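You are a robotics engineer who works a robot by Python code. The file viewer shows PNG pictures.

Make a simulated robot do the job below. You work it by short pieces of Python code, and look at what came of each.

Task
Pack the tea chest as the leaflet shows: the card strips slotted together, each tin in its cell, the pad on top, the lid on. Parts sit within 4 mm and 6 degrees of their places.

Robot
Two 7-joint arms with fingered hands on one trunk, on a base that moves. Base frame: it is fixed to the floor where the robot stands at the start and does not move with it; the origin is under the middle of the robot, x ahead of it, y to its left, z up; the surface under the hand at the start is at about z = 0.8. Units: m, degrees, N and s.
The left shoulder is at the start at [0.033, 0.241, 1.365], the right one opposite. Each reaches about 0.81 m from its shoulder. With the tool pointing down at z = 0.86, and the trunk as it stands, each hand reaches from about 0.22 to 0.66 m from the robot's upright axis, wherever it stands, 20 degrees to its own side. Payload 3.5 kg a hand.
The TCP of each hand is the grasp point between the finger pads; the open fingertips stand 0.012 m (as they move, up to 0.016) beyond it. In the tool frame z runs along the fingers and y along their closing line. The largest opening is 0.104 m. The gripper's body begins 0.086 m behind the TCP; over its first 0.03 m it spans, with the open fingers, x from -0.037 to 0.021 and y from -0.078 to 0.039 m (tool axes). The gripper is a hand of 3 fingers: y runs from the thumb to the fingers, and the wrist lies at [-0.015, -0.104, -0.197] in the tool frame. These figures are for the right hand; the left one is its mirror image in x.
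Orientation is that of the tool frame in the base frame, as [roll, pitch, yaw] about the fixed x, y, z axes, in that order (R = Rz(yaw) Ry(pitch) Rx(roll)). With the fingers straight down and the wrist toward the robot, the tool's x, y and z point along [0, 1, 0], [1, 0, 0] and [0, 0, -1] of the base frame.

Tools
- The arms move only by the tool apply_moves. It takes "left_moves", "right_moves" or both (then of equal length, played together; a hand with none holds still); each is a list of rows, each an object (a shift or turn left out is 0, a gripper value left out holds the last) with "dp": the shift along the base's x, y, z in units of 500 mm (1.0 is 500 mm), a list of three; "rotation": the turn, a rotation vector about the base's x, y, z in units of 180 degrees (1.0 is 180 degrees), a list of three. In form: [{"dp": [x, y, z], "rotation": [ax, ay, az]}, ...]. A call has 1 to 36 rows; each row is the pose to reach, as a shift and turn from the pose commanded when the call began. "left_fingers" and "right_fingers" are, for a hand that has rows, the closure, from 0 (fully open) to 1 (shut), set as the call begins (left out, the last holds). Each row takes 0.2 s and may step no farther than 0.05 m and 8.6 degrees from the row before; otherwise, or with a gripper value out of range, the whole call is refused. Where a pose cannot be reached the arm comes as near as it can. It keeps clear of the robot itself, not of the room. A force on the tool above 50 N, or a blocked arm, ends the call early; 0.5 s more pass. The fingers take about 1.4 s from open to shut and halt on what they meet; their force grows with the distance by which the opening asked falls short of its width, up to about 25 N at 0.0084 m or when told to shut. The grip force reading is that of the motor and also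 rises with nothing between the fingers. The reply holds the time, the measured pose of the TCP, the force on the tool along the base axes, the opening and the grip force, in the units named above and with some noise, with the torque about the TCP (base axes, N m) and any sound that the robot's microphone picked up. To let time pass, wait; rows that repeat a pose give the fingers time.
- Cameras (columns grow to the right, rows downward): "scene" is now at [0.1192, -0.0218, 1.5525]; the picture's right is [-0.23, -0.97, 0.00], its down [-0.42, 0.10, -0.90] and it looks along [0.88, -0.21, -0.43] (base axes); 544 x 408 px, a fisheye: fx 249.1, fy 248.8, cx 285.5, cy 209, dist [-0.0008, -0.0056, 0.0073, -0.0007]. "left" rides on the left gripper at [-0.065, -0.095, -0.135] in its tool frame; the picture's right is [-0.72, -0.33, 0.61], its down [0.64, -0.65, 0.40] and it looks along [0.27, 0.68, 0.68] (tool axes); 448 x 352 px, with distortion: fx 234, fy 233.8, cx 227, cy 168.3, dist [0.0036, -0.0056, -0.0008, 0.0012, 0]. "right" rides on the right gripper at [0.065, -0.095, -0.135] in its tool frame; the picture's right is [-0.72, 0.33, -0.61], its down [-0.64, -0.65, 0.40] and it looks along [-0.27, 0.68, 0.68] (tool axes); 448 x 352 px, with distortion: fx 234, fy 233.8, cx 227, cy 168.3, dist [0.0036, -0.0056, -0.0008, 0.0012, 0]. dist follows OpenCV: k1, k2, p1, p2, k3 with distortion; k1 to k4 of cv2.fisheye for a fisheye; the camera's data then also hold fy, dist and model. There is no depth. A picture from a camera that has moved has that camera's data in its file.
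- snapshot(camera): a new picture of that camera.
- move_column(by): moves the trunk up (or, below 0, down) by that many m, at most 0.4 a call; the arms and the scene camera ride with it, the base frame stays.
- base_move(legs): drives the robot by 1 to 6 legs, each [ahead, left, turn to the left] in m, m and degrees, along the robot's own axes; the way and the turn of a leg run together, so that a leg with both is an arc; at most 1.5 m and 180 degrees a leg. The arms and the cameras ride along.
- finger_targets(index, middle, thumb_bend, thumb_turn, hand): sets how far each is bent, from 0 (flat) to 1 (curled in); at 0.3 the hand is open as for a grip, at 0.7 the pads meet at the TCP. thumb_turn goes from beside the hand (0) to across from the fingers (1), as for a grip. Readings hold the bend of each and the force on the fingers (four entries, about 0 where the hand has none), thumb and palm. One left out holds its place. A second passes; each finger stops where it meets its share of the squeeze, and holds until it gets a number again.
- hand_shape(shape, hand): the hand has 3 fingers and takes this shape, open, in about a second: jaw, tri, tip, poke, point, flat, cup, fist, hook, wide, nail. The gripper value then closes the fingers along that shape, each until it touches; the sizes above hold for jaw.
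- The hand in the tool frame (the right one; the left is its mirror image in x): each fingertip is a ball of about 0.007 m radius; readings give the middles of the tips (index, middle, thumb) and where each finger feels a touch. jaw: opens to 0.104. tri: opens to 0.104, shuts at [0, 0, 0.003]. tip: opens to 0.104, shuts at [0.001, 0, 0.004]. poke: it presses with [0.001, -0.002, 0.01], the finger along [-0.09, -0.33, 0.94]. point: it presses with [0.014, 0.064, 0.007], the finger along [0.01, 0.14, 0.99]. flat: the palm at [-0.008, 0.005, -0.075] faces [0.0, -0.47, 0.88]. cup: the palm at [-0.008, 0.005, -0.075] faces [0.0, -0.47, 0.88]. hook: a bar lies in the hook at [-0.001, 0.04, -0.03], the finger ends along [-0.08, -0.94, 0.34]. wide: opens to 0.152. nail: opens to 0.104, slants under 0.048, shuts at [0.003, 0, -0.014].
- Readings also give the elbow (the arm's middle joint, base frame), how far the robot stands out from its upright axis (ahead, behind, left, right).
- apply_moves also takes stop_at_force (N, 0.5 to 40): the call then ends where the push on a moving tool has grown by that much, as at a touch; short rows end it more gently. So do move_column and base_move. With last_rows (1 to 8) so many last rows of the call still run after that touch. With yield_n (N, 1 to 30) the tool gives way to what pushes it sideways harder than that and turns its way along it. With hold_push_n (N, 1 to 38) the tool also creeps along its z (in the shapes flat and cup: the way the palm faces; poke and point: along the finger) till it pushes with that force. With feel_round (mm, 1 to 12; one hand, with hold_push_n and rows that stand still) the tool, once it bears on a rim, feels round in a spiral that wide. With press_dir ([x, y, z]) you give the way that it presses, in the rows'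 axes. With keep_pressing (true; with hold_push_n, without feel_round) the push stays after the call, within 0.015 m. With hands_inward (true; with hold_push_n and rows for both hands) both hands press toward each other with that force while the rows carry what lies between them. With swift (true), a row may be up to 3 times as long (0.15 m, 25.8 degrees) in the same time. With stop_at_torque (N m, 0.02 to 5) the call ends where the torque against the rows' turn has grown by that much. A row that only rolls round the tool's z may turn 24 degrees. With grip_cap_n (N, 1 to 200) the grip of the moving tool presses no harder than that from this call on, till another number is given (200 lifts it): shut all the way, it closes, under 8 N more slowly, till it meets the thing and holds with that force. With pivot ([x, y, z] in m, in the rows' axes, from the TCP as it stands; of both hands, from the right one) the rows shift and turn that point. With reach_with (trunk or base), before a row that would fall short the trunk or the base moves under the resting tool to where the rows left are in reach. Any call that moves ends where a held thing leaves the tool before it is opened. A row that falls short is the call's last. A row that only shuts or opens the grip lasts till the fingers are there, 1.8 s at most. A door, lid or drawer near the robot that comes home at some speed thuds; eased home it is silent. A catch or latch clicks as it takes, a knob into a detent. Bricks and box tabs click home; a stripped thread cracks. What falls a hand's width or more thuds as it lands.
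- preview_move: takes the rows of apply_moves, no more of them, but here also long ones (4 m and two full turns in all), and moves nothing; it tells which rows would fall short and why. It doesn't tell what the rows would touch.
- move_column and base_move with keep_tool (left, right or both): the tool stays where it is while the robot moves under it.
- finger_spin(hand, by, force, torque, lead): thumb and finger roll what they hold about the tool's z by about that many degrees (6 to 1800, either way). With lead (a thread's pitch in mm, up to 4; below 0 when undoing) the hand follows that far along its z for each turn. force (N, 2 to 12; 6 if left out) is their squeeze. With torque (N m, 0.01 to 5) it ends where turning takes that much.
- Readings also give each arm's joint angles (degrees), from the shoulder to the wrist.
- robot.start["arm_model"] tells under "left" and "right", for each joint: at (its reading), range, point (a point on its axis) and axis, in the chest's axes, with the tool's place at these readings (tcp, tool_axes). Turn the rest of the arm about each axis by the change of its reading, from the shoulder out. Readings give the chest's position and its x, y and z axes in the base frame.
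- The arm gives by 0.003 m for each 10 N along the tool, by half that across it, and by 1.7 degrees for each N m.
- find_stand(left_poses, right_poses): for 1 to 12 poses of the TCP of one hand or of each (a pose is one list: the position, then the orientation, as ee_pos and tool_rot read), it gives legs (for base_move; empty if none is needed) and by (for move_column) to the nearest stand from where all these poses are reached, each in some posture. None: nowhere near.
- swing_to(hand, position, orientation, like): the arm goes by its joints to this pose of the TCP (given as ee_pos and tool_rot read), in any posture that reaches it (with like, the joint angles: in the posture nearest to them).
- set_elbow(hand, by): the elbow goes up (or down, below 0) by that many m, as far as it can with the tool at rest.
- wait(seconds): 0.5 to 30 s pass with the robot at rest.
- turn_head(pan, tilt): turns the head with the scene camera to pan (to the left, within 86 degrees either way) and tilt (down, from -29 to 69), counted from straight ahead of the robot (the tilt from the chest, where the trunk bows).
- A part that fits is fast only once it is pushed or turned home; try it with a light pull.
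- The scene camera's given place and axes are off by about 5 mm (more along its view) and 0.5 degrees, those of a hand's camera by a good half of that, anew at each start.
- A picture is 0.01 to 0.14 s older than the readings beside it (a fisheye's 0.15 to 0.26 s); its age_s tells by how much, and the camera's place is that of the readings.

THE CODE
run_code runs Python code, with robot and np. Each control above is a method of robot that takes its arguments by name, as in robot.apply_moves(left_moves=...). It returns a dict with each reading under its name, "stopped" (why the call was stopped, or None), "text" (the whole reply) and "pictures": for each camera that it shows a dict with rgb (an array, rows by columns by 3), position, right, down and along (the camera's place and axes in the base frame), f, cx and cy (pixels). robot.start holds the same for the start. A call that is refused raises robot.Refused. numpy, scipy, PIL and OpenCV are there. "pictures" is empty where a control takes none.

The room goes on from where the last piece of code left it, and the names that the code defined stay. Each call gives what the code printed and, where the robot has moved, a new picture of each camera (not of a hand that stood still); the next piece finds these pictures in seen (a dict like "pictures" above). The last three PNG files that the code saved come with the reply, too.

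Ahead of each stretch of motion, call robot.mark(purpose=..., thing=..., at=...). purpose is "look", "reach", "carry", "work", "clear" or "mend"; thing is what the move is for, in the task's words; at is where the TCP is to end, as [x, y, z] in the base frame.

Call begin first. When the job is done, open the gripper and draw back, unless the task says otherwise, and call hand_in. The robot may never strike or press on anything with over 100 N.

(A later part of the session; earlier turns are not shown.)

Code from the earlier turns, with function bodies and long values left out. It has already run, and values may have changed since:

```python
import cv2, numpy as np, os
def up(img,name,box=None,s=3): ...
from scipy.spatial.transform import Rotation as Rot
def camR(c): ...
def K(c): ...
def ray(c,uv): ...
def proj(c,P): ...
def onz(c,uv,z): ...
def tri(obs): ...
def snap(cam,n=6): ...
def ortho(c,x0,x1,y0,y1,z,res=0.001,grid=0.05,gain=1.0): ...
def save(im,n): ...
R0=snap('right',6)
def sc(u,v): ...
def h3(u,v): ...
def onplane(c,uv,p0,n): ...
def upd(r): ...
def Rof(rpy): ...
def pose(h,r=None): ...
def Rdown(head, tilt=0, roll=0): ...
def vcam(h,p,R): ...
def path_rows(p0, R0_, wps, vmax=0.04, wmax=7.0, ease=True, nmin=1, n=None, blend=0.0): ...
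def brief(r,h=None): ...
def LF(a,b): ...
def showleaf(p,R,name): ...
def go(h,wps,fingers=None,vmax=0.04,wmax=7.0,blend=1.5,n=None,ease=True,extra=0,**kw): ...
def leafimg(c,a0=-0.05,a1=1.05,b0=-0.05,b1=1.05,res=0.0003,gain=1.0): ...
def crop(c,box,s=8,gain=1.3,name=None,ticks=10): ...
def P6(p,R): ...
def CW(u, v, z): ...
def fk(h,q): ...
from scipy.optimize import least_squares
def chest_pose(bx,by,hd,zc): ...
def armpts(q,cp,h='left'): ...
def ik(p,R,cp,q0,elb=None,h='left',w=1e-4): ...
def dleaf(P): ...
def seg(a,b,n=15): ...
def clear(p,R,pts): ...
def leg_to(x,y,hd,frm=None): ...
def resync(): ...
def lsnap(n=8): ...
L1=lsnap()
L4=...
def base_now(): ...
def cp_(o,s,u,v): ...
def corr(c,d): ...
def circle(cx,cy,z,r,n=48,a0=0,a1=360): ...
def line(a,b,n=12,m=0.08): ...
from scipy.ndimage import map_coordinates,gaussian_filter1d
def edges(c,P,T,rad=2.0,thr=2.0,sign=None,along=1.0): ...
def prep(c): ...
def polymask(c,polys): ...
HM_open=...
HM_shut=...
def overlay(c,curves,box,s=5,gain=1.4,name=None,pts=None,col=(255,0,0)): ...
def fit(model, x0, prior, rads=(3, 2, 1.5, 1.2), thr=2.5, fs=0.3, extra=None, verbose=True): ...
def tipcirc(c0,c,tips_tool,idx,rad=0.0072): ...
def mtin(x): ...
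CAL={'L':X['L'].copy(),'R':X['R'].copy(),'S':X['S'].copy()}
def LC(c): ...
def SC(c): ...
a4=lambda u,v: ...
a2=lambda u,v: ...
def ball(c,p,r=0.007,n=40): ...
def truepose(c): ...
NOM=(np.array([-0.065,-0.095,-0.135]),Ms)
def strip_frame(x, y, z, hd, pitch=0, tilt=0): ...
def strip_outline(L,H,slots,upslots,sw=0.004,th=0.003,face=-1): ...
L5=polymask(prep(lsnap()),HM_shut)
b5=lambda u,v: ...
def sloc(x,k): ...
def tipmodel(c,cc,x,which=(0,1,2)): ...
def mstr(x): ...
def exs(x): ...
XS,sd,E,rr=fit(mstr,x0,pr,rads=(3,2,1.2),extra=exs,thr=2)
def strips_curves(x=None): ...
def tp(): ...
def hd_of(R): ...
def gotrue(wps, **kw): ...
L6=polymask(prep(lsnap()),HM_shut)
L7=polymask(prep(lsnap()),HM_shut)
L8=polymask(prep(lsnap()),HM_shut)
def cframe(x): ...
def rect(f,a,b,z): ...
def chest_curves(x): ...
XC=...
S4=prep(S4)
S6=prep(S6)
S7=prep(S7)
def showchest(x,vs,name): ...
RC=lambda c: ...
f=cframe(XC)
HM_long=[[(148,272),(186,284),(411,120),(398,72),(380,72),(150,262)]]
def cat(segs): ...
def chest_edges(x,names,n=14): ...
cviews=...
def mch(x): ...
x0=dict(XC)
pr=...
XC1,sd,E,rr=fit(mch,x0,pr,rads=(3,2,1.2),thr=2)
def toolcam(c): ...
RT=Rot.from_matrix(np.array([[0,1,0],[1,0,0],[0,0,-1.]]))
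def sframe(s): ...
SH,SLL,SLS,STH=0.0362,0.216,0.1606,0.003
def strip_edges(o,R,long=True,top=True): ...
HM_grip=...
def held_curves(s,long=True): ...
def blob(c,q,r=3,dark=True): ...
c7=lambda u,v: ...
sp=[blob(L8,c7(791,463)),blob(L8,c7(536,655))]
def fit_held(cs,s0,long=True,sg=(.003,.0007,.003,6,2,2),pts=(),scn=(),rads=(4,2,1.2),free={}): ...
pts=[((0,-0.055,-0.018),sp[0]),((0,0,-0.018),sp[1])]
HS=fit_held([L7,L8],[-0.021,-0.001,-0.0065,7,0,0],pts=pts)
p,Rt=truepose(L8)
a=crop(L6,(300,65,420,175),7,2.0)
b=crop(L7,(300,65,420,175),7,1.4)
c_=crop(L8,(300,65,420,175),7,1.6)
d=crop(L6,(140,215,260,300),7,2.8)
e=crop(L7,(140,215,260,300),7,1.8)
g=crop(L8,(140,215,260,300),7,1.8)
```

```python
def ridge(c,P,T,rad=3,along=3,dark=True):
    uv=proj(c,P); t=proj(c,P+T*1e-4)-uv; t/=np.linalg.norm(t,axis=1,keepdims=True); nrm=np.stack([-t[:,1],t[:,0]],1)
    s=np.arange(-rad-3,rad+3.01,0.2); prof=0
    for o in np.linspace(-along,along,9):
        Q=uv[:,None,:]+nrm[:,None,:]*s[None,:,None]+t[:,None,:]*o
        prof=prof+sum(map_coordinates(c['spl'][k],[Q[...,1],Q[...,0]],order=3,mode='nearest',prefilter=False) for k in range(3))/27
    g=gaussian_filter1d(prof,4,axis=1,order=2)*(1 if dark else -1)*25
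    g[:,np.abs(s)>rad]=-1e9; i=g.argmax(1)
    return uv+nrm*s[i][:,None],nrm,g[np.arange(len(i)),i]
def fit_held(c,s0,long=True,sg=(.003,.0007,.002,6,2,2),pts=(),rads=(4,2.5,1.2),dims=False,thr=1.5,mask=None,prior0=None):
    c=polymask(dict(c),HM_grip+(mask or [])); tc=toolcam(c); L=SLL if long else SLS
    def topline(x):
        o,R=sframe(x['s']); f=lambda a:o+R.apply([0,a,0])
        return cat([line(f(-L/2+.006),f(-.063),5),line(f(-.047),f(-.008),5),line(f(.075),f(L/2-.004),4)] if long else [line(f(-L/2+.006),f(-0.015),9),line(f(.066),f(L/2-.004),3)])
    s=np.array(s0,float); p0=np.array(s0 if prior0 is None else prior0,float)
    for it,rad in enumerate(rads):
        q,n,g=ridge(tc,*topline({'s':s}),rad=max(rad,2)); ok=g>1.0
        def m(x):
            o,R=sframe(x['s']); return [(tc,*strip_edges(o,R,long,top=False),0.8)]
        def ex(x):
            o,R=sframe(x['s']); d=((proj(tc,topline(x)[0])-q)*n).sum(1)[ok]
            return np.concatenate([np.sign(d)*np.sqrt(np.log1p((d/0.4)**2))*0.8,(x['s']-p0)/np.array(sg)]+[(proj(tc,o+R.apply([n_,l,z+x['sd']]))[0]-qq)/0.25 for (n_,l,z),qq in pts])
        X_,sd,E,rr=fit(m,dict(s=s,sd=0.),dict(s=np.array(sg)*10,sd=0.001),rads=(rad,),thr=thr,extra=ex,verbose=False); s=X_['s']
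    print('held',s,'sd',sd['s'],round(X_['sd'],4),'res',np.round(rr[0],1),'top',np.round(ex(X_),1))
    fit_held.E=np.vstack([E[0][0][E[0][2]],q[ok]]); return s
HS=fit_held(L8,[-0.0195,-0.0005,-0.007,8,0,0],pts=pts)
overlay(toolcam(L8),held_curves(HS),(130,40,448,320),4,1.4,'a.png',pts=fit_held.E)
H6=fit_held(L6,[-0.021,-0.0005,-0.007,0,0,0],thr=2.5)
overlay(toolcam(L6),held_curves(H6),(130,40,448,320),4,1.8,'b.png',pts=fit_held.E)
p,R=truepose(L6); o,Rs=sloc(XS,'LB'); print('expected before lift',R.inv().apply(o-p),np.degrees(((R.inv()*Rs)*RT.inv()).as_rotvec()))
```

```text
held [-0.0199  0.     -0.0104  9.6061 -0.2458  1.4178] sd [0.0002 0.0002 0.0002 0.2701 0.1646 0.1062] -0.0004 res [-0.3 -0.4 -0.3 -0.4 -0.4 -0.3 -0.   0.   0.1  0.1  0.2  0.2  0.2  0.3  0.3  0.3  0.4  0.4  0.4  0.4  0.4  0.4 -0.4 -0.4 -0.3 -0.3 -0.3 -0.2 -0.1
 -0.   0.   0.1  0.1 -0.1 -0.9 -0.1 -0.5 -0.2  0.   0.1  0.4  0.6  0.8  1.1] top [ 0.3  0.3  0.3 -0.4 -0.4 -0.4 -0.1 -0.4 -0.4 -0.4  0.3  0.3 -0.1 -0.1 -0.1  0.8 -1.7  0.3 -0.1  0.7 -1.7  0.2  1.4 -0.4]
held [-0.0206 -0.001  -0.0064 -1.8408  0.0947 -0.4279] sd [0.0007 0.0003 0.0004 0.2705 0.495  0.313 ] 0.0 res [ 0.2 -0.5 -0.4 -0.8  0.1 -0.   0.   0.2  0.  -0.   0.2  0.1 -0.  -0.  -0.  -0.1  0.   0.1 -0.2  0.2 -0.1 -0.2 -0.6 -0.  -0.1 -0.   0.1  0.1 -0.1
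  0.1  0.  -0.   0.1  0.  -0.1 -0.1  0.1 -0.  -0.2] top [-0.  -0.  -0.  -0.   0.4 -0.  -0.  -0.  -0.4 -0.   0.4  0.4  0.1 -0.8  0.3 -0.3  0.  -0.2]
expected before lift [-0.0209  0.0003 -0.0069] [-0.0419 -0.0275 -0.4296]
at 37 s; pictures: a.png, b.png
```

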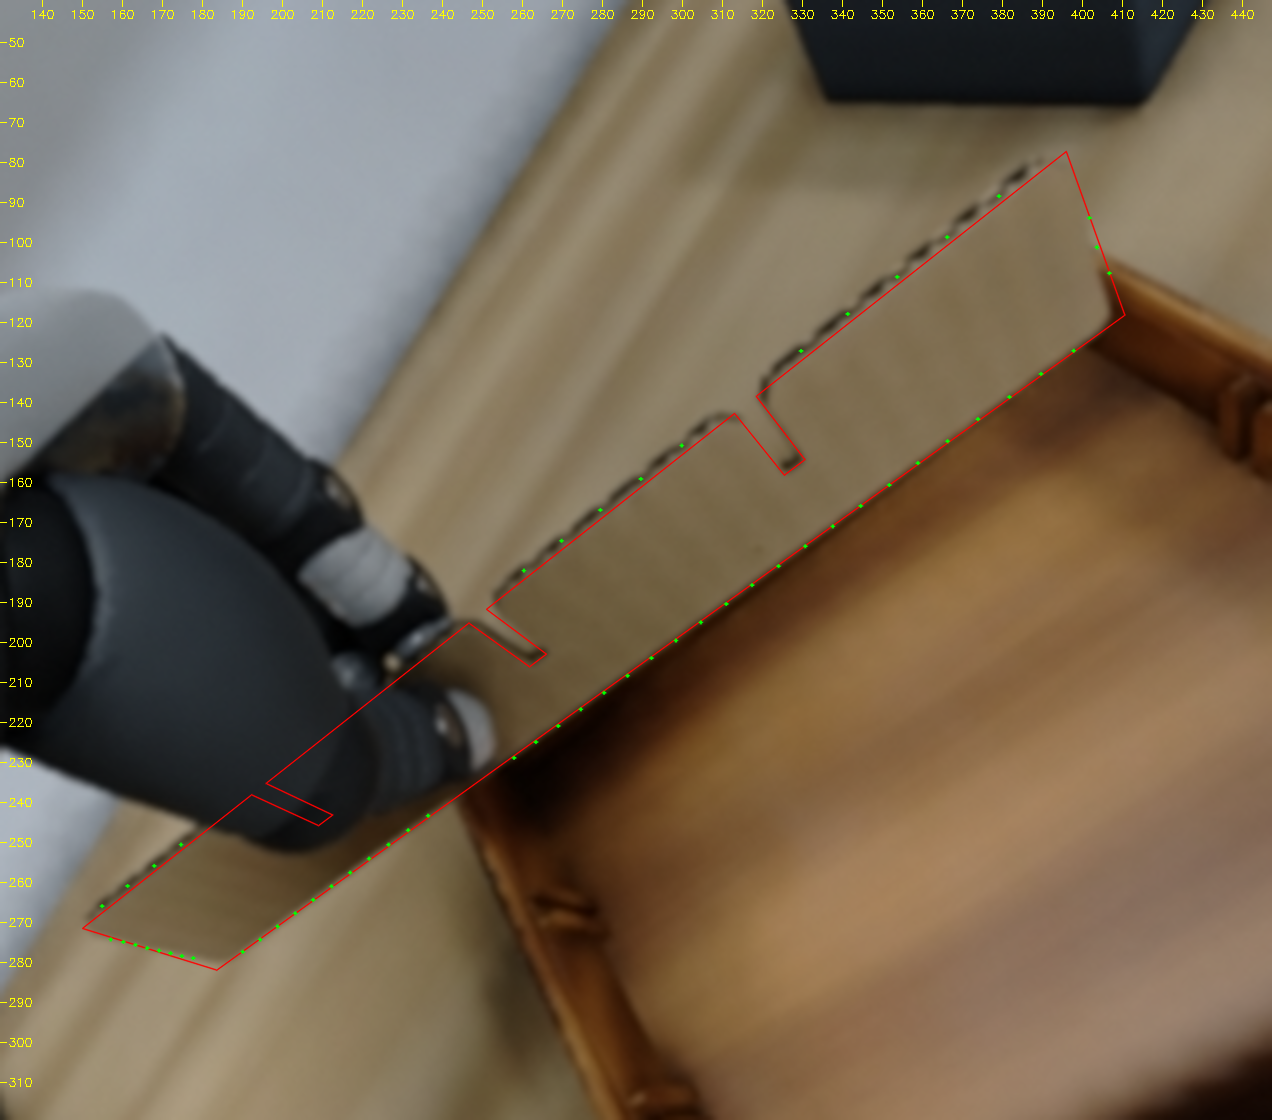

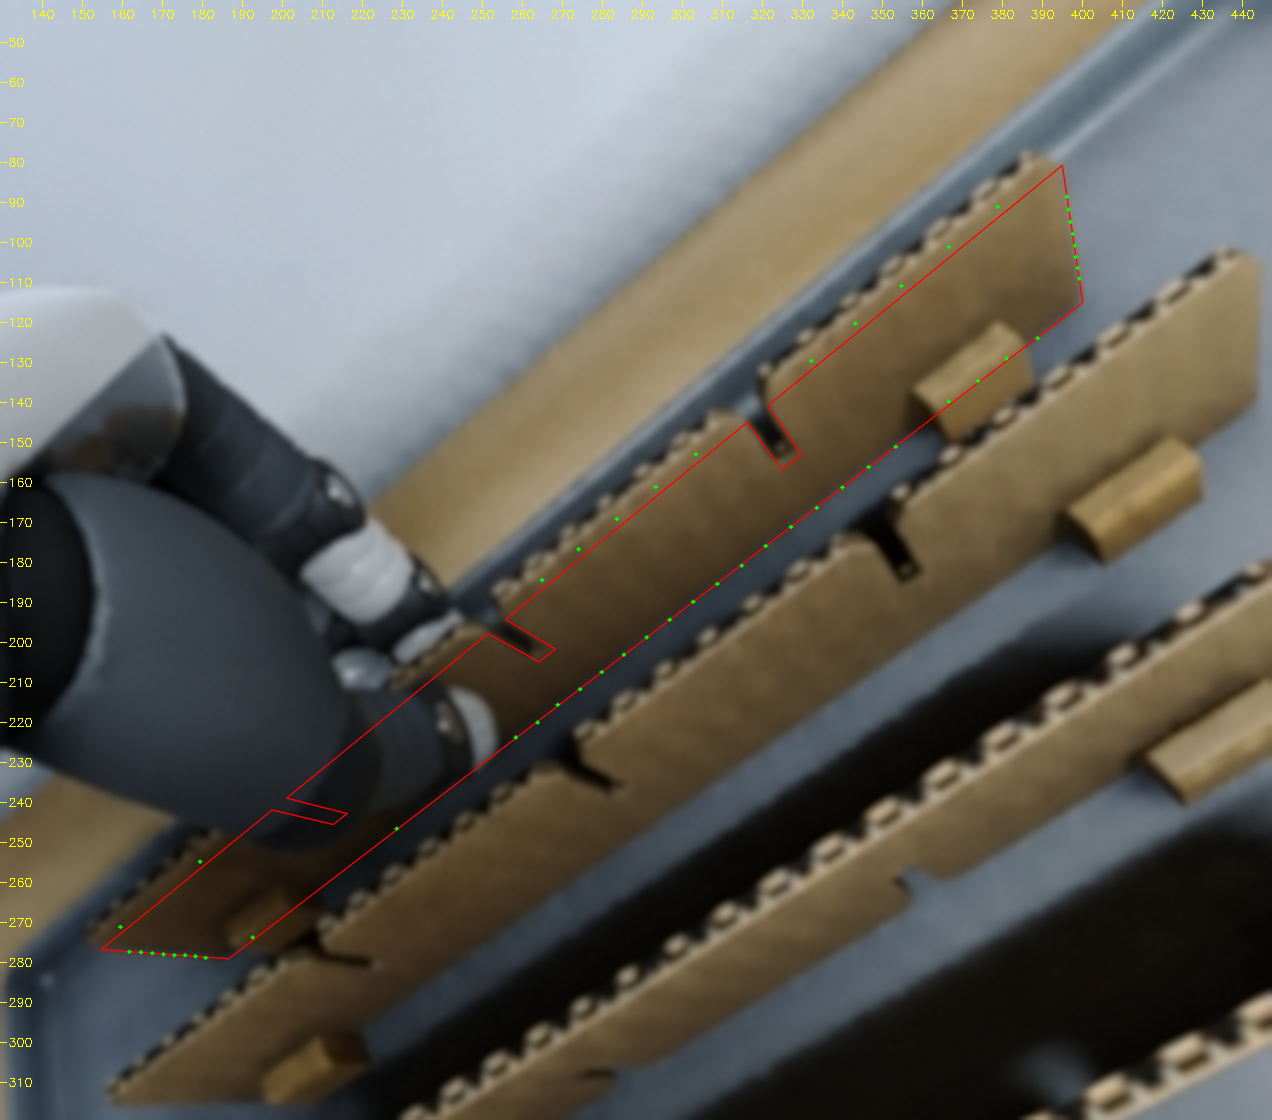

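```python
HS=fit_held(L8,[-0.0205,-0.001,-0.0065,8,0,1],pts=pts,thr=4,rads=(5,4,2,1.2))
overlay(toolcam(L8),held_curves(HS),(130,40,448,320),4,1.4,'a.png',pts=fit_held.E)
```

```text
held [-0.0198 -0.0006 -0.0113  9.2579 -0.7542  1.7893] sd [0.0002 0.0002 0.0002 0.2699 0.165  0.106 ] -0.0004 res [-0.4 -0.5 -0.4 -0.5 -0.5 -0.4 -0.1 -0.1  0.   0.   0.2  0.2  0.2  0.2  0.3  0.3  0.4  0.4  0.4  0.4  0.4  0.5 -0.4 -0.3 -0.3 -0.3 -0.2 -0.1 -0.1
  0.   0.1  0.2  0.1  0.2 -0.2 -0.5 -0.2 -0.1 -0.1  0.2  0.4  0.5  0.9] top [-0.   0.4  0.4 -0.  -0.4 -0.  -0.  -0.4 -0.4 -0.4  0.   0.  -0.4 -0.4  0.2  0.5 -2.4  0.2 -0.4  0.4 -0.7 -0.4  0.7  0.2]
at 37 s; pictures: a.png
```

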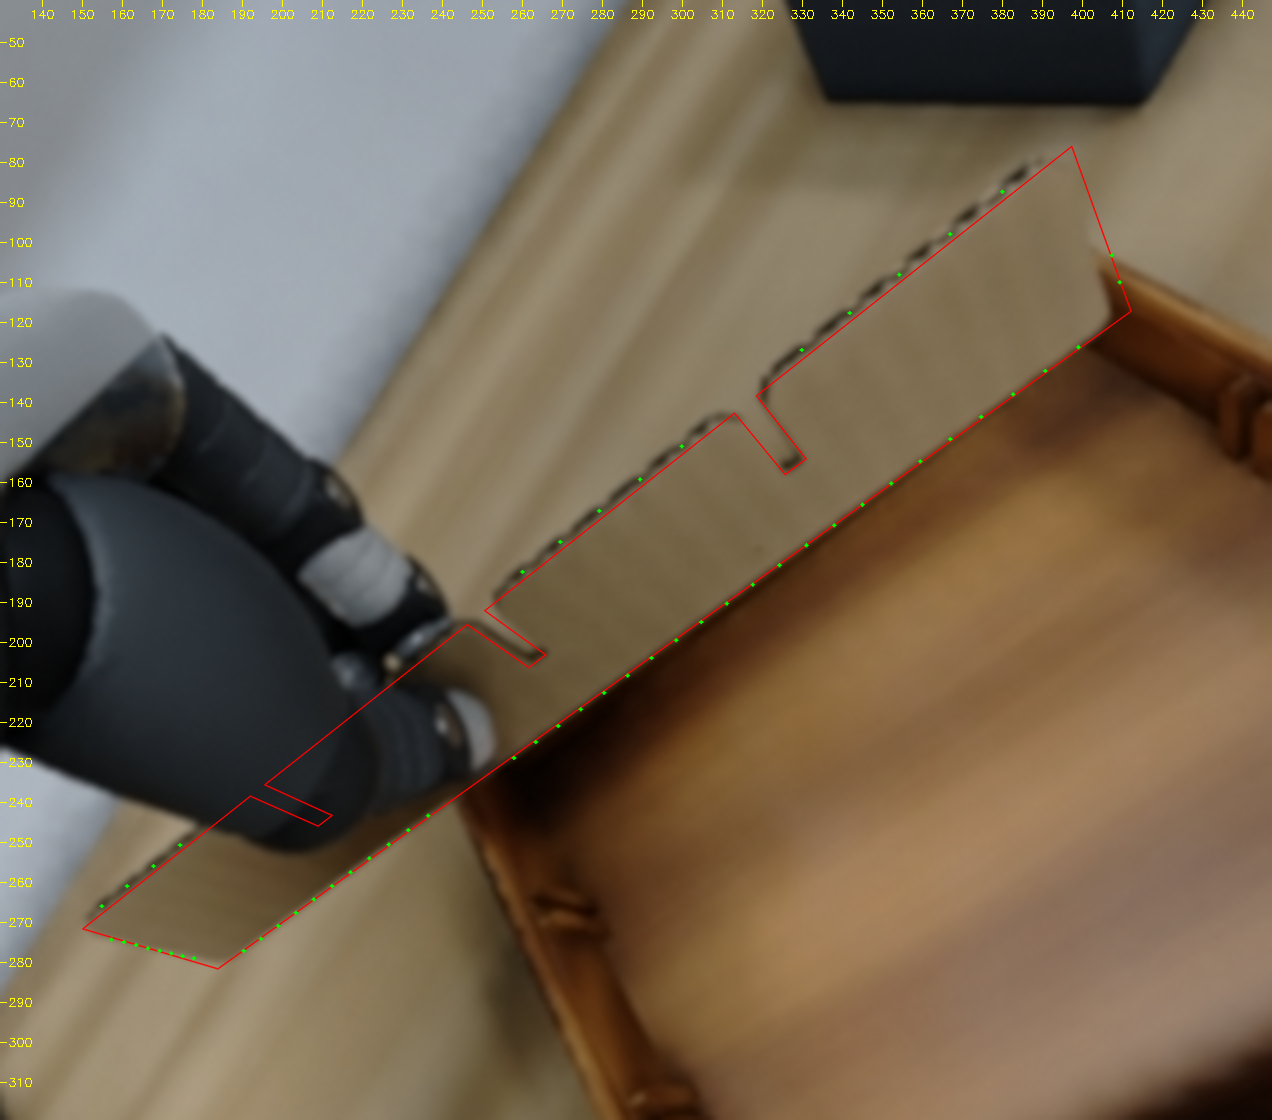

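```python
def long_segs(o,R,x,ends=(1,1),slots=(-1,0,1),bottom=None,n=6):
    f=lambda a,b:o+R.apply([-STH/2,a,b]); L=x['LL'];H=x['H']; segs=[]
    if ends[0]: segs.append(line(f(-L/2,0),f(-L/2,-H),n,0.2))
    if ends[1]: segs.append(line(f(L/2,0),f(L/2,-H),n,0.25))
    for s in slots:
        for sg_ in(-1,1): segs.append(line(f(s*x['pitch']+sg_*x['sw']/2,-0.007),f(s*x['pitch']+sg_*x['sw']/2,-0.014),3,0))
        segs.append(line(f(s*x['pitch']-0.0003,-x['sd']),f(s*x['pitch']+0.0003,-x['sd']),1,0.5))
    for a,b in (bottom or []): segs.append(line(f(a,-H),f(b,-H),10))
    return segs
def m2(x):
    out=[]
    for vn,c,spec in (('L4',L4,{'LB':((1,0),(-1,0)),'LF':((1,0),(-1,0))}),('L5',L5,{'LB':((1,1),(-1,0)),'LF':((1,1),(-1,0,1))}),('L6',L6,{'LF':((1,1),(-1,0,1)),'LB2':((1,1),(-1,0))})):
        segs=[]
        for k,(e,s) in spec.items():
            o,R=sloc(x,k)
            if k=='LB2': R=R*Rot.from_euler('y',x['tilt'],degrees=True)
            segs+=long_segs(o,R,x,e,s,[(-.07,.0),(0.0,.06)] if vn!='L4' else None)
        cc=corr(c,CAL['L']+x['d'+vn]); cc['mask']=polymask(dict(c),HM_grip if vn=='L6' else HM_shut)['mask']
        out.append((cc,*cat(segs),0.8))
    return out
x0={k:XS[k] for k in('pLB','pLF','zt','hd','LL','H','pitch')}; x0.update(pLB2=XS['pLB'].copy(),tilt=0.,sw=0.004,sd=0.018,dL4=XS['dL4'],dL5=XS['dL5'],dL6=XS['dL5'])
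pr=dict(pLB=[.002,.002,.2],pLF=[.002,.002,.2],pLB2=[.002,.002,.4],tilt=2,zt=.002,hd=.3,LL=.003,H=.002,pitch=.001,sw=.001,sd=.002)
for vn in('L4','L5','L6'): pr['d'+vn]=[.0004]*3+[.0008]*3
X2,sd,E,rr=fit(m2,x0,pr,rads=(2.5,2,1.2),thr=2,fs=0.4)
for k in sd: print(k,np.round(X2[k],4),np.round(sd[k],4))
for a in rr: print(a.round(1))
cur=[]
for k in('LF','LB2'):
    o,R=sloc(X2,k); cur.append(o+R.apply(strip_outline(X2['LL'],X2['H'],[-X2['pitch'],0,X2['pitch']],True,sw=X2['sw'])))
overlay(corr(L6,CAL['L']+X2['dL6']),cur,(130,40,448,330),4,2,'a.png',pts=E[2][0][E[2][2]])
```

```text
n 226 med|r| 0.099 cost 15.1
pLB [1.023  0.1734 0.0531] [0.0006 0.0003 0.1352]
pLF [0.992  0.1756 0.0001] [0.0004 0.0003 0.1292]
zt 0.8409 0.0013
hd -4.076 0.1315
LL 0.2158 0.001
H 0.0372 0.0012
pitch 0.055 0.0003
pLB2 [ 1.0218  0.1735 -0.0219] [0.0006 0.0003 0.1511]
tilt -1.2139 0.5276
sw 0.0032 0.0001
sd 0.0164 0.0012
dL4 [-0.0005 -0.      0.0001 -0.     -0.0007 -0.0001] [0.0003 0.0003 0.0004 0.0007 0.0007 0.0008]
dL5 [ 0.0003  0.0001 -0.0001  0.0002  0.0005  0.0002] [0.0003 0.0003 0.0003 0.0007 0.0007 0.0008]
dL6 [ 0.0005 -0.0002  0.     -0.      0.0003 -0.0004] [0.0003 0.0003 0.0003 0.0008 0.0008 0.0008]
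[-0.1 -0.1 -0.1 -0.2 -0.2 -1.   0.3  0.3  0.2  0.2  0.2  0.1  0.4  0.5  0.2  0.2 -0.5 -0.3 -0.1 -0.  -0.2  0.   0.2  0.1 -0.2 -0.1  0.1 -0.  -0.
 -0.   0.  -0.1  0.6  0.1  0.1  0.   0.1  0.2  0.1  0. ]
[ 0.1 -0.1 -0.1  0.1 -0.  -0.   0.  -0.2 -0.1  0.  -0.  -0.1 -0.1  0.1  0.3  0.1 -0.  -0.3  0.3 -0.2 -0.2 -0.1  0.6  0.7  0.6 -0.3 -0.  -0.1  0.
  0.1  0.1 -0.   0.1  0.  -0.1  0.1  0.   0.   0.1 -0.1  0.1 -0.  -0.1 -0.2 -0.2  0.  -0.  -0.  -0.2 -0.1 -0.1 -0.1 -0.1 -0.1 -0.1 -0.3 -0.1  0.1
  0.6  0.4  0.1 -0.2 -0.1  0.1 -0.2 -0.1  0.5  0.2  0.3  0.2 -0.3 -0.1 -0.   0.1 -0.   0.1 -0.7 -0.1 -0.1  0.   0.   0.   0.  -0.   0.   0.   0.
 -0.2 -0.2 -0.  -0.   0.1  0.1  0.3 -0.  -0.   0.1]
[ 0.2  0.3  0.   0.1  0.1  0.1 -0.  -0.2 -0.1 -0.1  0.2 -0.1 -0.3 -0.4  0.  -0.3 -0.4  0.1  0.1  0.2 -0.  -0.3 -0.3 -0.3  0.2  0.1  0.1 -0.8  0.
  0.   0.1  0.  -0.   0.1  0.1  0.1 -0.   0.1  0.1 -0.1  0.1 -0.  -0.1 -0.  -0.1  0.2 -0.2 -0.2  0.1  0.   0.   0.2 -0.  -0.1 -0.1 -0.  -0.1 -0.1
  0.1  0.  -0.1 -0.   0.3 -0.  -0.1 -0.5  0.3 -0.1 -0.1 -0.2  0.2  0.3  0.2 -0.3 -0.1 -0.1 -0.1 -0.   0.1  0.  -0.1 -0.   0.2 -0.2  0.2  0.1 -0.1
  0.3 -0.3]
at 37 s; pictures: a.png
```

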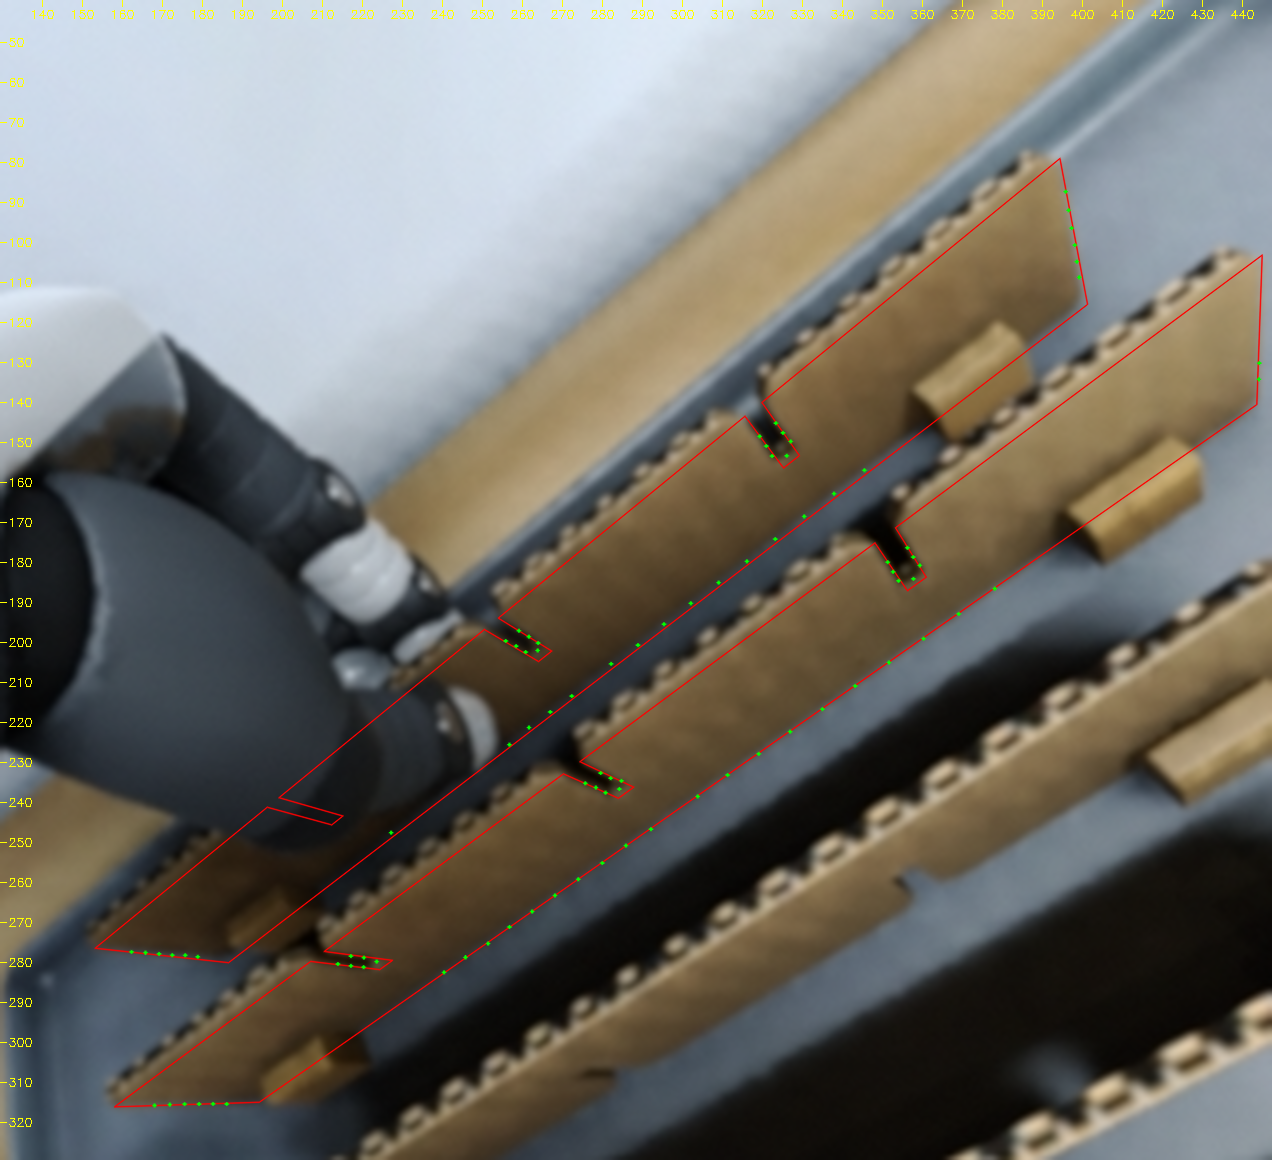

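```python
from scipy.ndimage import maximum_filter1d
def edges(c,P,T,rad=2.0,thr=2.0,sign=None,along=1.0):
    uv=proj(c,P); t=proj(c,P+T*1e-4)-uv; t/=np.linalg.norm(t,axis=1,keepdims=True); nrm=np.stack([-t[:,1],t[:,0]],1)
    s=np.arange(-rad-3,rad+3.01,0.2); H,W=c['rgb'].shape[:2]
    ok=np.isfinite(uv).all(1)&(uv[:,0]>2)&(uv[:,0]<W-3)&(uv[:,1]>2)&(uv[:,1]<H-3)
    uv=np.nan_to_num(uv); nrm=np.nan_to_num(nrm); t=np.nan_to_num(t); prof=0
    for o in (-along,0,along):
        Q=uv[:,None,:]+nrm[:,None,:]*s[None,:,None]+t[:,None,:]*o
        prof=prof+np.stack([map_coordinates(c['spl'][k],[Q[...,1],Q[...,0]],order=3,mode='nearest',prefilter=False) for k in range(3)],-1)/3
    g=gaussian_filter1d(prof,1.5,axis=1,order=1)/0.2
    G=np.linalg.norm(g,axis=2)/np.sqrt(3); Gm=maximum_filter1d(G,29,axis=1)
    if sign is not None: G=G*(np.sign(g.sum(2))*np.array(sign).reshape(-1,1)>=0)
    pk=(G[:,1:-1]>=G[:,:-2])&(G[:,1:-1]>G[:,2:])&(np.abs(s[1:-1])<=rad)&(G[:,1:-1]>0.4*Gm[:,1:-1])
    sc_=np.where(pk,G[:,1:-1]*np.exp(-0.5*(s[1:-1]/rad)**2),0); i=sc_.argmax(1)+1; j=np.arange(len(i))
    a,b,d=G[j,i-1],G[j,i],G[j,i+1]; off=s[i]+0.2*0.5*(a-d)/np.where(np.abs(a-2*b+d)>1e-9,a-2*b+d,-1e-9)
    ok&=(sc_.max(1)>0)&(b>thr)
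    if 'mask' in c: ok&=c['mask'][np.clip(uv[:,1].round().astype(int),0,H-1),np.clip(uv[:,0].round().astype(int),0,W-1)]==0
    return uv+nrm*np.where(ok,off,0)[:,None],nrm,ok,b
def rob(d,fs): return d/0.3/np.sqrt(np.sqrt(1+(d/fs)**2)*0.5+0.5)   # pseudo-Huber, sigma 0.3 px
def fit(model,x0,prior,rads=(3,2,1.5,1.2),thr=2.5,fs=0.3,extra=None,verbose=True,start=None):
    keys=[k for k in x0 if k in prior]; sizes=[np.size(x0[k]) for k in keys]
    def pack(x): return np.concatenate([np.ravel(x[k]) for k in keys]).astype(float)
    def unpack(v):
        x=dict(x0);i=0
        for k,s in zip(keys,sizes):
            x[k]=v[i:i+s] if np.ndim(x0[k]) else v[i]; i+=s
        return x
    v0=pack(x0); sg=np.concatenate([np.broadcast_to(prior[k],(s,)) for k,s in zip(keys,sizes)]).astype(float)
    v=v0.copy() if start is None else pack({**x0,**start})
    for rad in rads:
        M=model(unpack(v)); E=[edges(m[0],m[1],m[2],rad,thr,m[4] if len(m)>4 else None) for m in M]
        def res(z,raw=False):
            x=unpack(v0+z*sg); out=[]
            for m,(q,n,ok,g) in zip(model(x),E):
                d=np.nan_to_num(((proj(m[0],m[1])-q)*n).sum(1))[ok]
                out.append(d if raw else (np.broadcast_to(m[3],ok.shape)[ok])*rob(d,fs))
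            if raw: return out
            if extra: out.append(extra(x))
            return np.concatenate(out+[z])
        z=(v-v0)/sg
        def jac(z):
            r0=res(z); return np.stack([(res(z+1e-4*e)-r0)/1e-4 for e in np.eye(len(z))],1)
        s=least_squares(res,z,jac=jac,method='lm',max_nfev=30); v=v0+s.x*sg
    cov=np.linalg.inv(s.jac.T@s.jac); sd=unpack(np.sqrt(np.diag(cov))*sg); rr=res(s.x,True)
    a=np.concatenate(rr)
    if verbose: print('n',len(a),'med|r|',np.median(np.abs(a)).round(3),'cost',round(s.cost,1))
    return unpack(v),{k:sd[k] for k in keys},E,rr
X2,sd,E,rr=fit(m2,x0,pr,rads=(2.5,2,1.5),thr=2,fs=0.4)
for k in sd: print(k,np.round(X2[k],4),np.round(sd[k],4))
print(rr[2].round(1))
cur=[]
for k in('LF','LB2'):
    o,R=sloc(X2,k)
    if k=='LB2': R=R*Rot.from_euler('y',X2['tilt'],degrees=True)
    cur.append(o+R.apply(strip_outline(X2['LL'],X2['H'],[-X2['pitch'],0,X2['pitch']],True,sw=X2['sw'])))
overlay(corr(L6,CAL['L']+X2['dL6']),cur,(130,40,448,330),4,2,'a.png',pts=E[2][0][E[2][2]])
HS=fit_held(L8,[-0.0205,-0.001,-0.0065,8,0,1],pts=pts,thr=3,rads=(4,3,2,1.5))
overlay(toolcam(L8),held_curves(HS),(130,40,448,320),4,1.4,'b.png',pts=fit_held.E)
```

```text
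n 229 med|r| 0.098 cost 29.8
pLB [1.0228 0.1734 0.0554] [0.0005 0.0003 0.1299]
pLF [ 0.9919  0.1756 -0.0055] [0.0004 0.0003 0.1259]
zt 0.8411 0.0013
hd -4.0794 0.1284
LL 0.2154 0.0009
H 0.0372 0.0012
pitch 0.0549 0.0002
pLB2 [ 1.0216  0.1735 -0.015 ] [0.0005 0.0003 0.139 ]
tilt -1.2326 0.3798
sw 0.0032 0.0001
sd 0.0163 0.0012
dL4 [-0.0007 -0.0001 -0.      0.0001 -0.0007 -0.0002] [0.0003 0.0003 0.0004 0.0007 0.0007 0.0008]
dL5 [ 0.0003  0.0002 -0.0001  0.0004  0.0007  0.0003] [0.0003 0.0003 0.0003 0.0007 0.0007 0.0007]
dL6 [ 0.0006 -0.0002  0.0001 -0.0002  0.0002 -0.0007] [0.0003 0.0003 0.0003 0.0007 0.0007 0.0007]
[-0.   0.1  0.2  0.1  0.1  0.2  0.   0.1  0.1  0.  -0.  -0.2 -0.1 -0.1  0.2 -0.1 -0.3 -0.4  0.1 -0.3 -0.4  0.2  0.1  0.2  0.  -0.2 -0.3 -0.2  0.2
  0.1  0.1 -0.7 -0.  -0.   0.  -0.  -0.   0.   0.   0.1 -0.   0.1  0.1 -0.1  0.1 -0.  -0.   0.  -0.1  0.2 -0.1 -0.1  0.   0.   0.   0.1 -0.1 -0.1
 -0.1 -0.  -0.1 -0.1  0.1  0.  -0.1  0.   0.4 -0.  -0.1 -0.5  0.4 -0.  -0.  -0.2  0.2  0.3  0.3 -0.2 -0.1 -0.1 -0.1  0.   0.1  0.  -0.1 -0.   0.2
 -0.2  0.2  0.1 -0.1 -0.2]
held [-0.0199  0.0007 -0.0095  9.8798  0.1217  1.1359] sd [0.0002 0.0002 0.0002 0.2585 0.1602 0.1044] -0.0004 res [-0.2 -0.3 -0.2 -0.3 -0.3 -0.2  0.1  0.1  0.2  0.2  0.3  0.3  0.3  0.3  0.4  0.3  0.4  0.4  0.4  0.4  0.4  0.5 -0.4 -0.4 -0.3 -0.4 -0.3 -0.2 -0.2
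 -0.1 -0.   0.1  0.  -0.2  0.9 -1.  -1.  -1.  -0.7 -0.3 -0.1  0.   0.4  0.6  0.8  1.2] top [ 0.1 -0.3 -0.3 -0.6 -0.6 -0.3 -0.3 -0.3 -0.3 -0.3  0.   0.4  0.   0.   0.2  2.4 -1.5  0.3  0.1  0.1 -2.8  0.9  1.9 -1. ]
at 37 s; pictures: a.png, b.png
```

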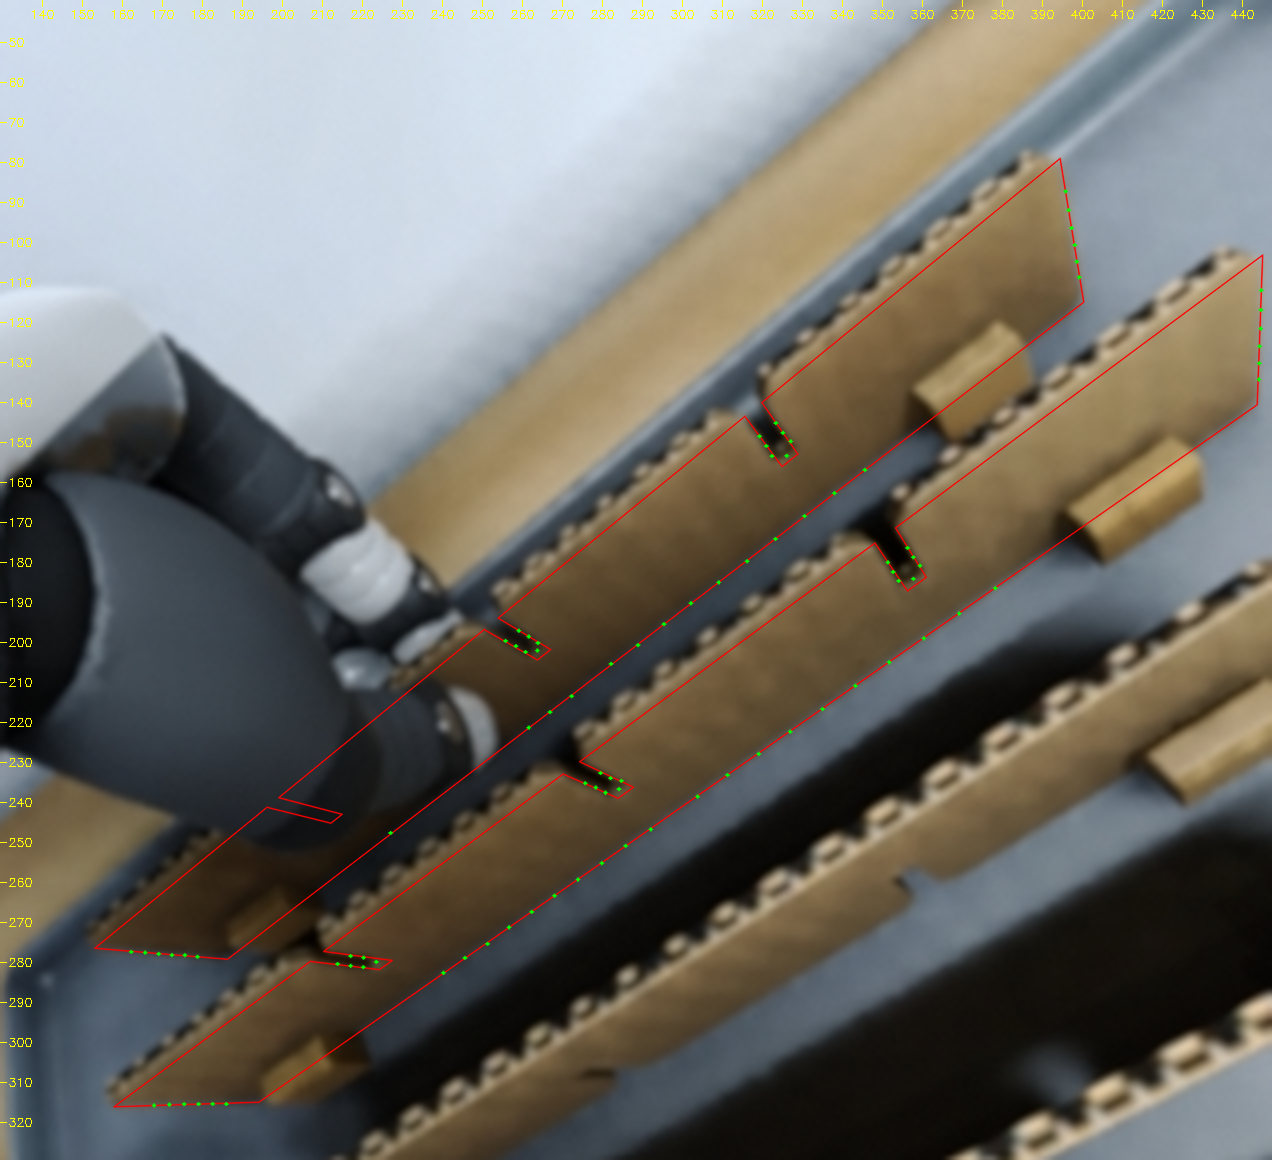

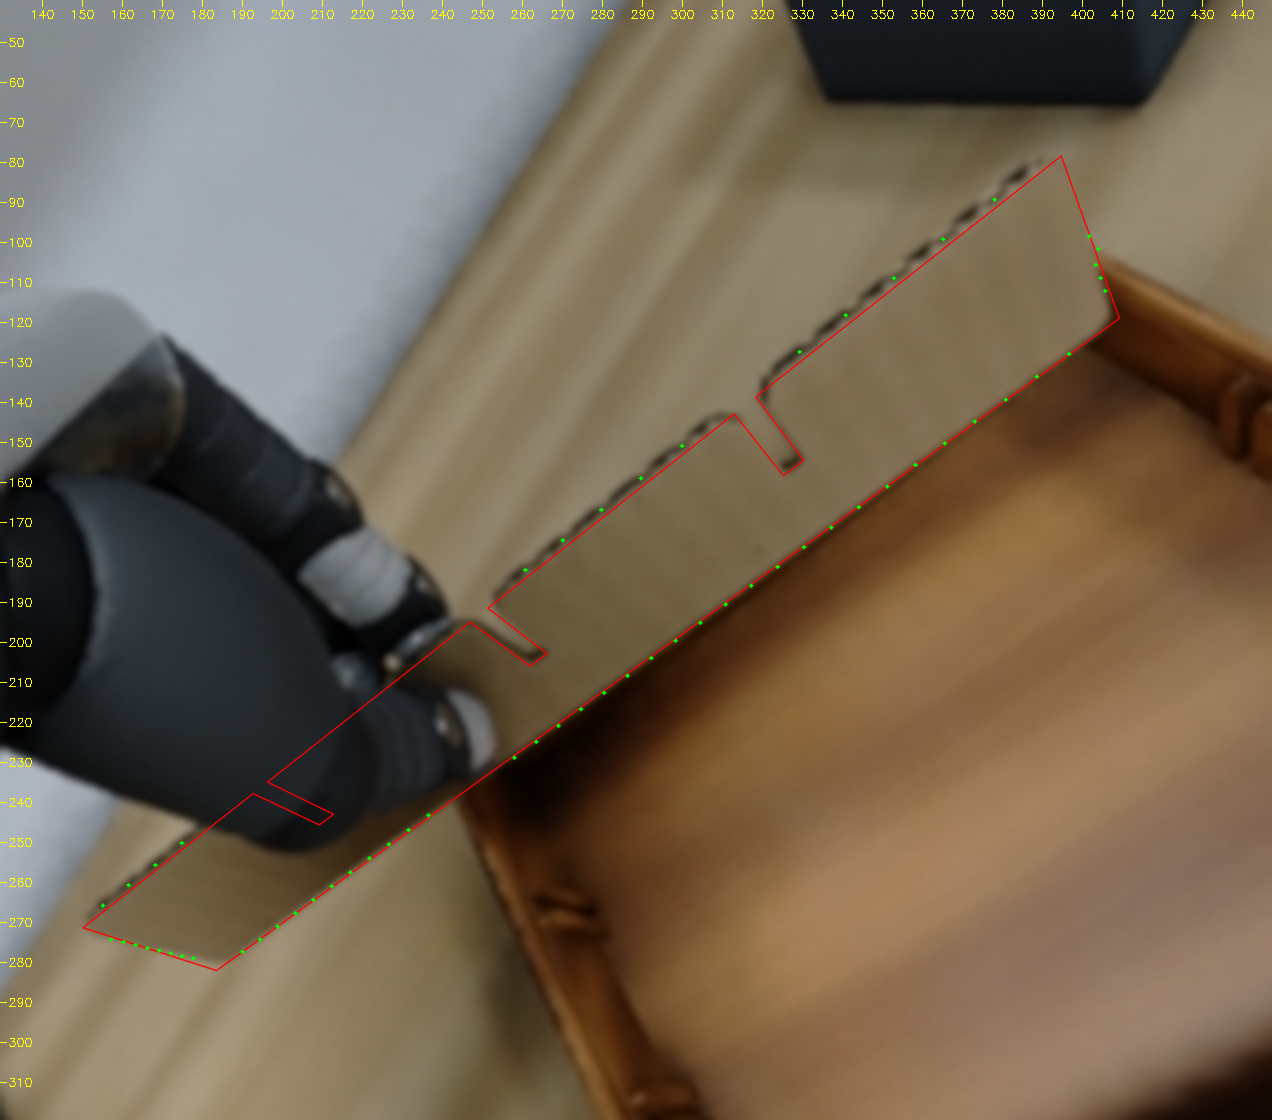

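```python
SH=0.0385; SLL=0.2156
def fit_held(c,s0,long=True,sg=(.002,.0007,.002,6,2,2),pts=(),rads=(4,2.5,1.5),thr=3,mask=None,start=None,slots=False,sH=0.001):
    c=polymask(dict(c),HM_grip+(mask or [])); tc=toolcam(c); L=SLL if long else SLS
    def topline(x):
        o,R=sframe(x['s']); f=lambda a:o+R.apply([0,a,x['dH']])
        return cat([line(f(-L/2+.006),f(-.063),5),line(f(-.047),f(-.008),5),line(f(.075),f(L/2-.004),4)] if long else [line(f(-L/2+.006),f(-0.015),9),line(f(.066),f(L/2-.004),3)])
    st=dict(s=np.array(s0 if start is None else start,float),dH=0.,sd=0.)
    for it,rad in enumerate(rads):
        q,n,g=ridge(tc,*topline(st),rad=max(rad,2.5),along=5); ok=g>1.0
        def m(x):
            o,R=sframe(x['s']); return [(tc,*strip_edges(o,R,long,top=False),0.8)]
        def ex(x):
            o,R=sframe(x['s']); d=((proj(tc,topline(x)[0])-q)*n).sum(1)[ok]
            return np.concatenate([rob(d,0.4)*0.5]+[(proj(tc,o+R.apply([n_,l,z+x['sd']]))[0]-qq)/0.3 for (n_,l,z),qq in pts])
        st,sd,E,rr=fit(m,dict(s=np.array(s0,float),sd=0.,dH=0.),dict(s=np.array(sg),sd=0.001,dH=sH),rads=(rad,),thr=thr,extra=ex,verbose=False,start=st,fs=0.4)
    print('held',st['s'],'sd',sd['s'],'dsd',round(st['sd'],4),'dH',round(st['dH'],4),'\nres',np.round(rr[0],1),'top',np.round(ex(st),1))
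    fit_held.E=np.vstack([E[0][0][E[0][2]],q[ok]]); return st['s']
pts=[((0,-0.055,-0.0176),sp[0]),((0,0,-0.0176),sp[1])]
HS=fit_held(L8,[-0.0207,-0.0005,-0.009,7,0,1],pts=pts)
overlay(toolcam(L8),held_curves(HS),(130,40,448,320),4,1.4,'b.png',pts=fit_held.E)
```

```text
held [-0.0199 -0.0006 -0.0101  5.7148  0.038   1.1697] sd [0.0002 0.0003 0.0003 0.5935 0.1589 0.0913] dsd -0.0012 dH 0.0012 
res [-0.2 -0.4 -0.3 -0.3 -0.3 -0.2  0.   0.1  0.1  0.1  0.3  0.2  0.3  0.3  0.3  0.3  0.4  0.4  0.4  0.4  0.4  0.5 -0.5 -0.4 -0.4 -0.4 -0.4 -0.3 -0.2
 -0.1 -0.1 -0.   0.   0.  -0.1 -0.4 -0.1  0.1  0.   0.1  0.  -0.1  0.  -0.   0.1  0.2] top [-0.2 -0.2 -0.2 -0.1 -0.1 -0.4 -0.1 -0.1 -0.1 -0.1  0.5  0.5  0.2  0.2 -2.4  0.5  1.6 -1. ]
at 37 s; pictures: b.png
```

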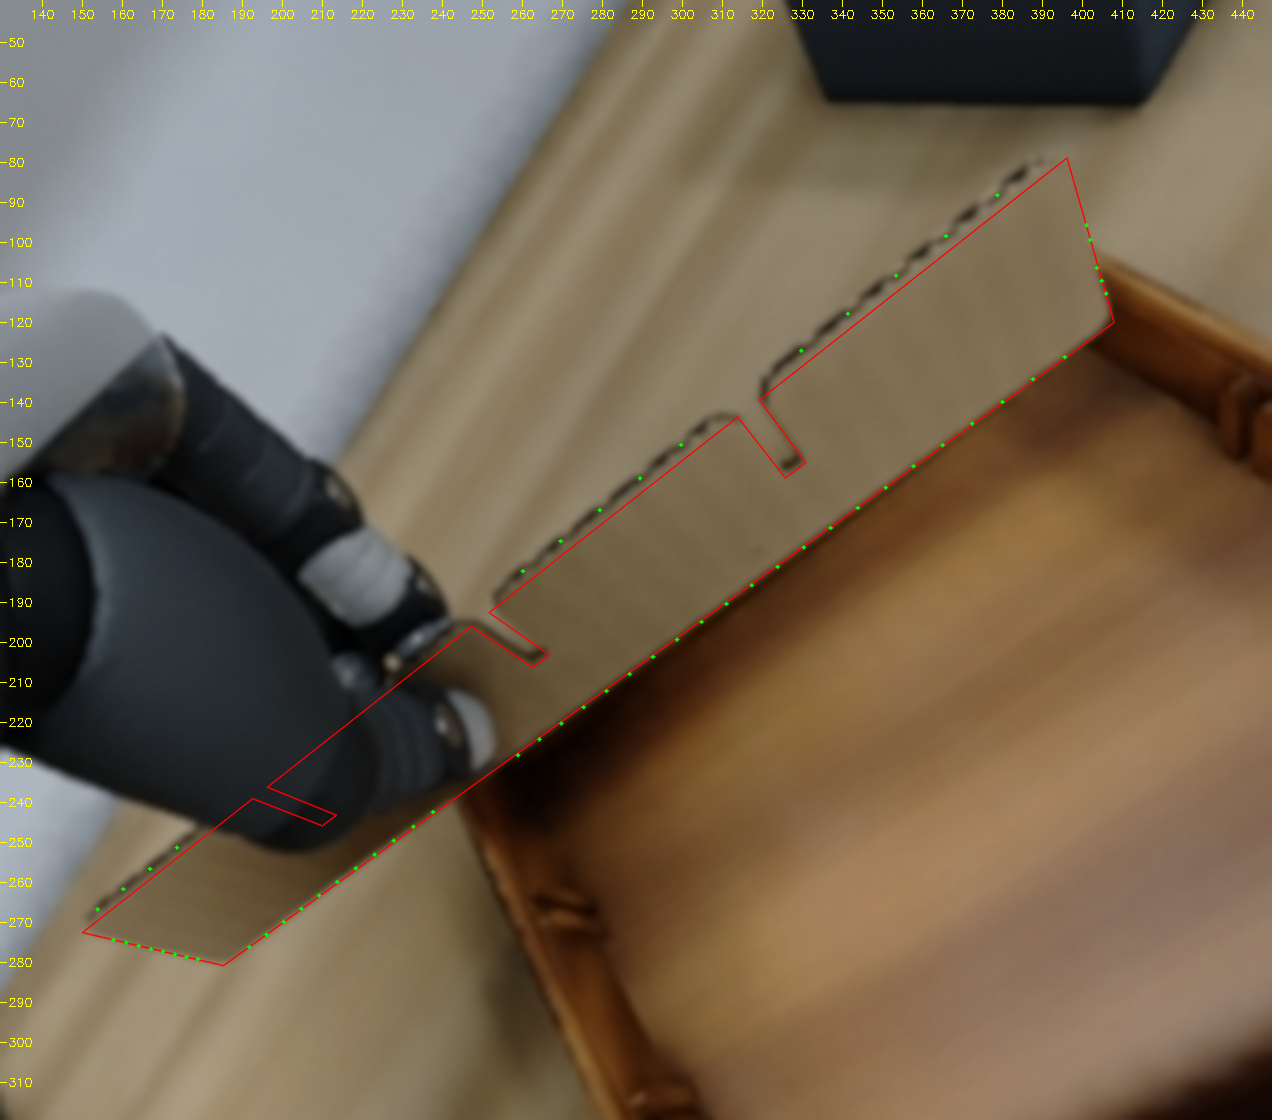

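```python
SH=0.0397; HS[2]-=0.0012
XC.update({k:XC1[k] for k in('c','ai','bi','tl','tw','zt','z0','zf')})
def tool_for_strip(s,pb,hd):
    # pb: middle of the strip's bottom edge, hd: heading of its face normal
    o,Rs=sframe(s); Rw=Rot.from_euler('z',hd,degrees=True); R=Rw*Rs.inv()
    return np.array(pb)-R.apply(o+Rs.apply([0,0,-SH])),R
f=cframe(XC)
pt,Rt=tool_for_strip(HS,f(0.0275,0.001,0.868),XC['c'][2]); print(pt,Rt.as_euler('xyz',degrees=True))
robot.mark(purpose='carry',thing='long card strip',at=pt.tolist())
r=gotrue([(pt,Rt)],vmax=0.025); brief(r,'left'); print(tp()[0])
L9=polymask(prep(lsnap()),HM_shut+HM_long)
showchest(XC,[(LC(L9),(130,40,448,352),4)],'a.png'); crop(L9,(130,40,448,352),4,2.0,'b.png')
```

```text
[ 0.7405 -0.7043  0.8964] [174.286    0.0962  62.4976]
left p [0.7386, -0.7026, 0.8959] rot [174.5, 0.1, 62.8] F [0.3, 0.8, 0.0] T [0.01, 0.04, 0.01] w 0.0 gf 12.1 elb [0.6069, -0.3606, 1.0224] q [36.0, 54.5, -23.9, 107.3, 25.1, -83.8, 58.4]
t 38.6 base [0.1011, -0.4439, -59.8] chest [0.1278, -0.4929, 1.1761] stopped None
[ 0.7399 -0.703   0.8957]
at 39 s; pictures: scene, left, a.png, b.png
```

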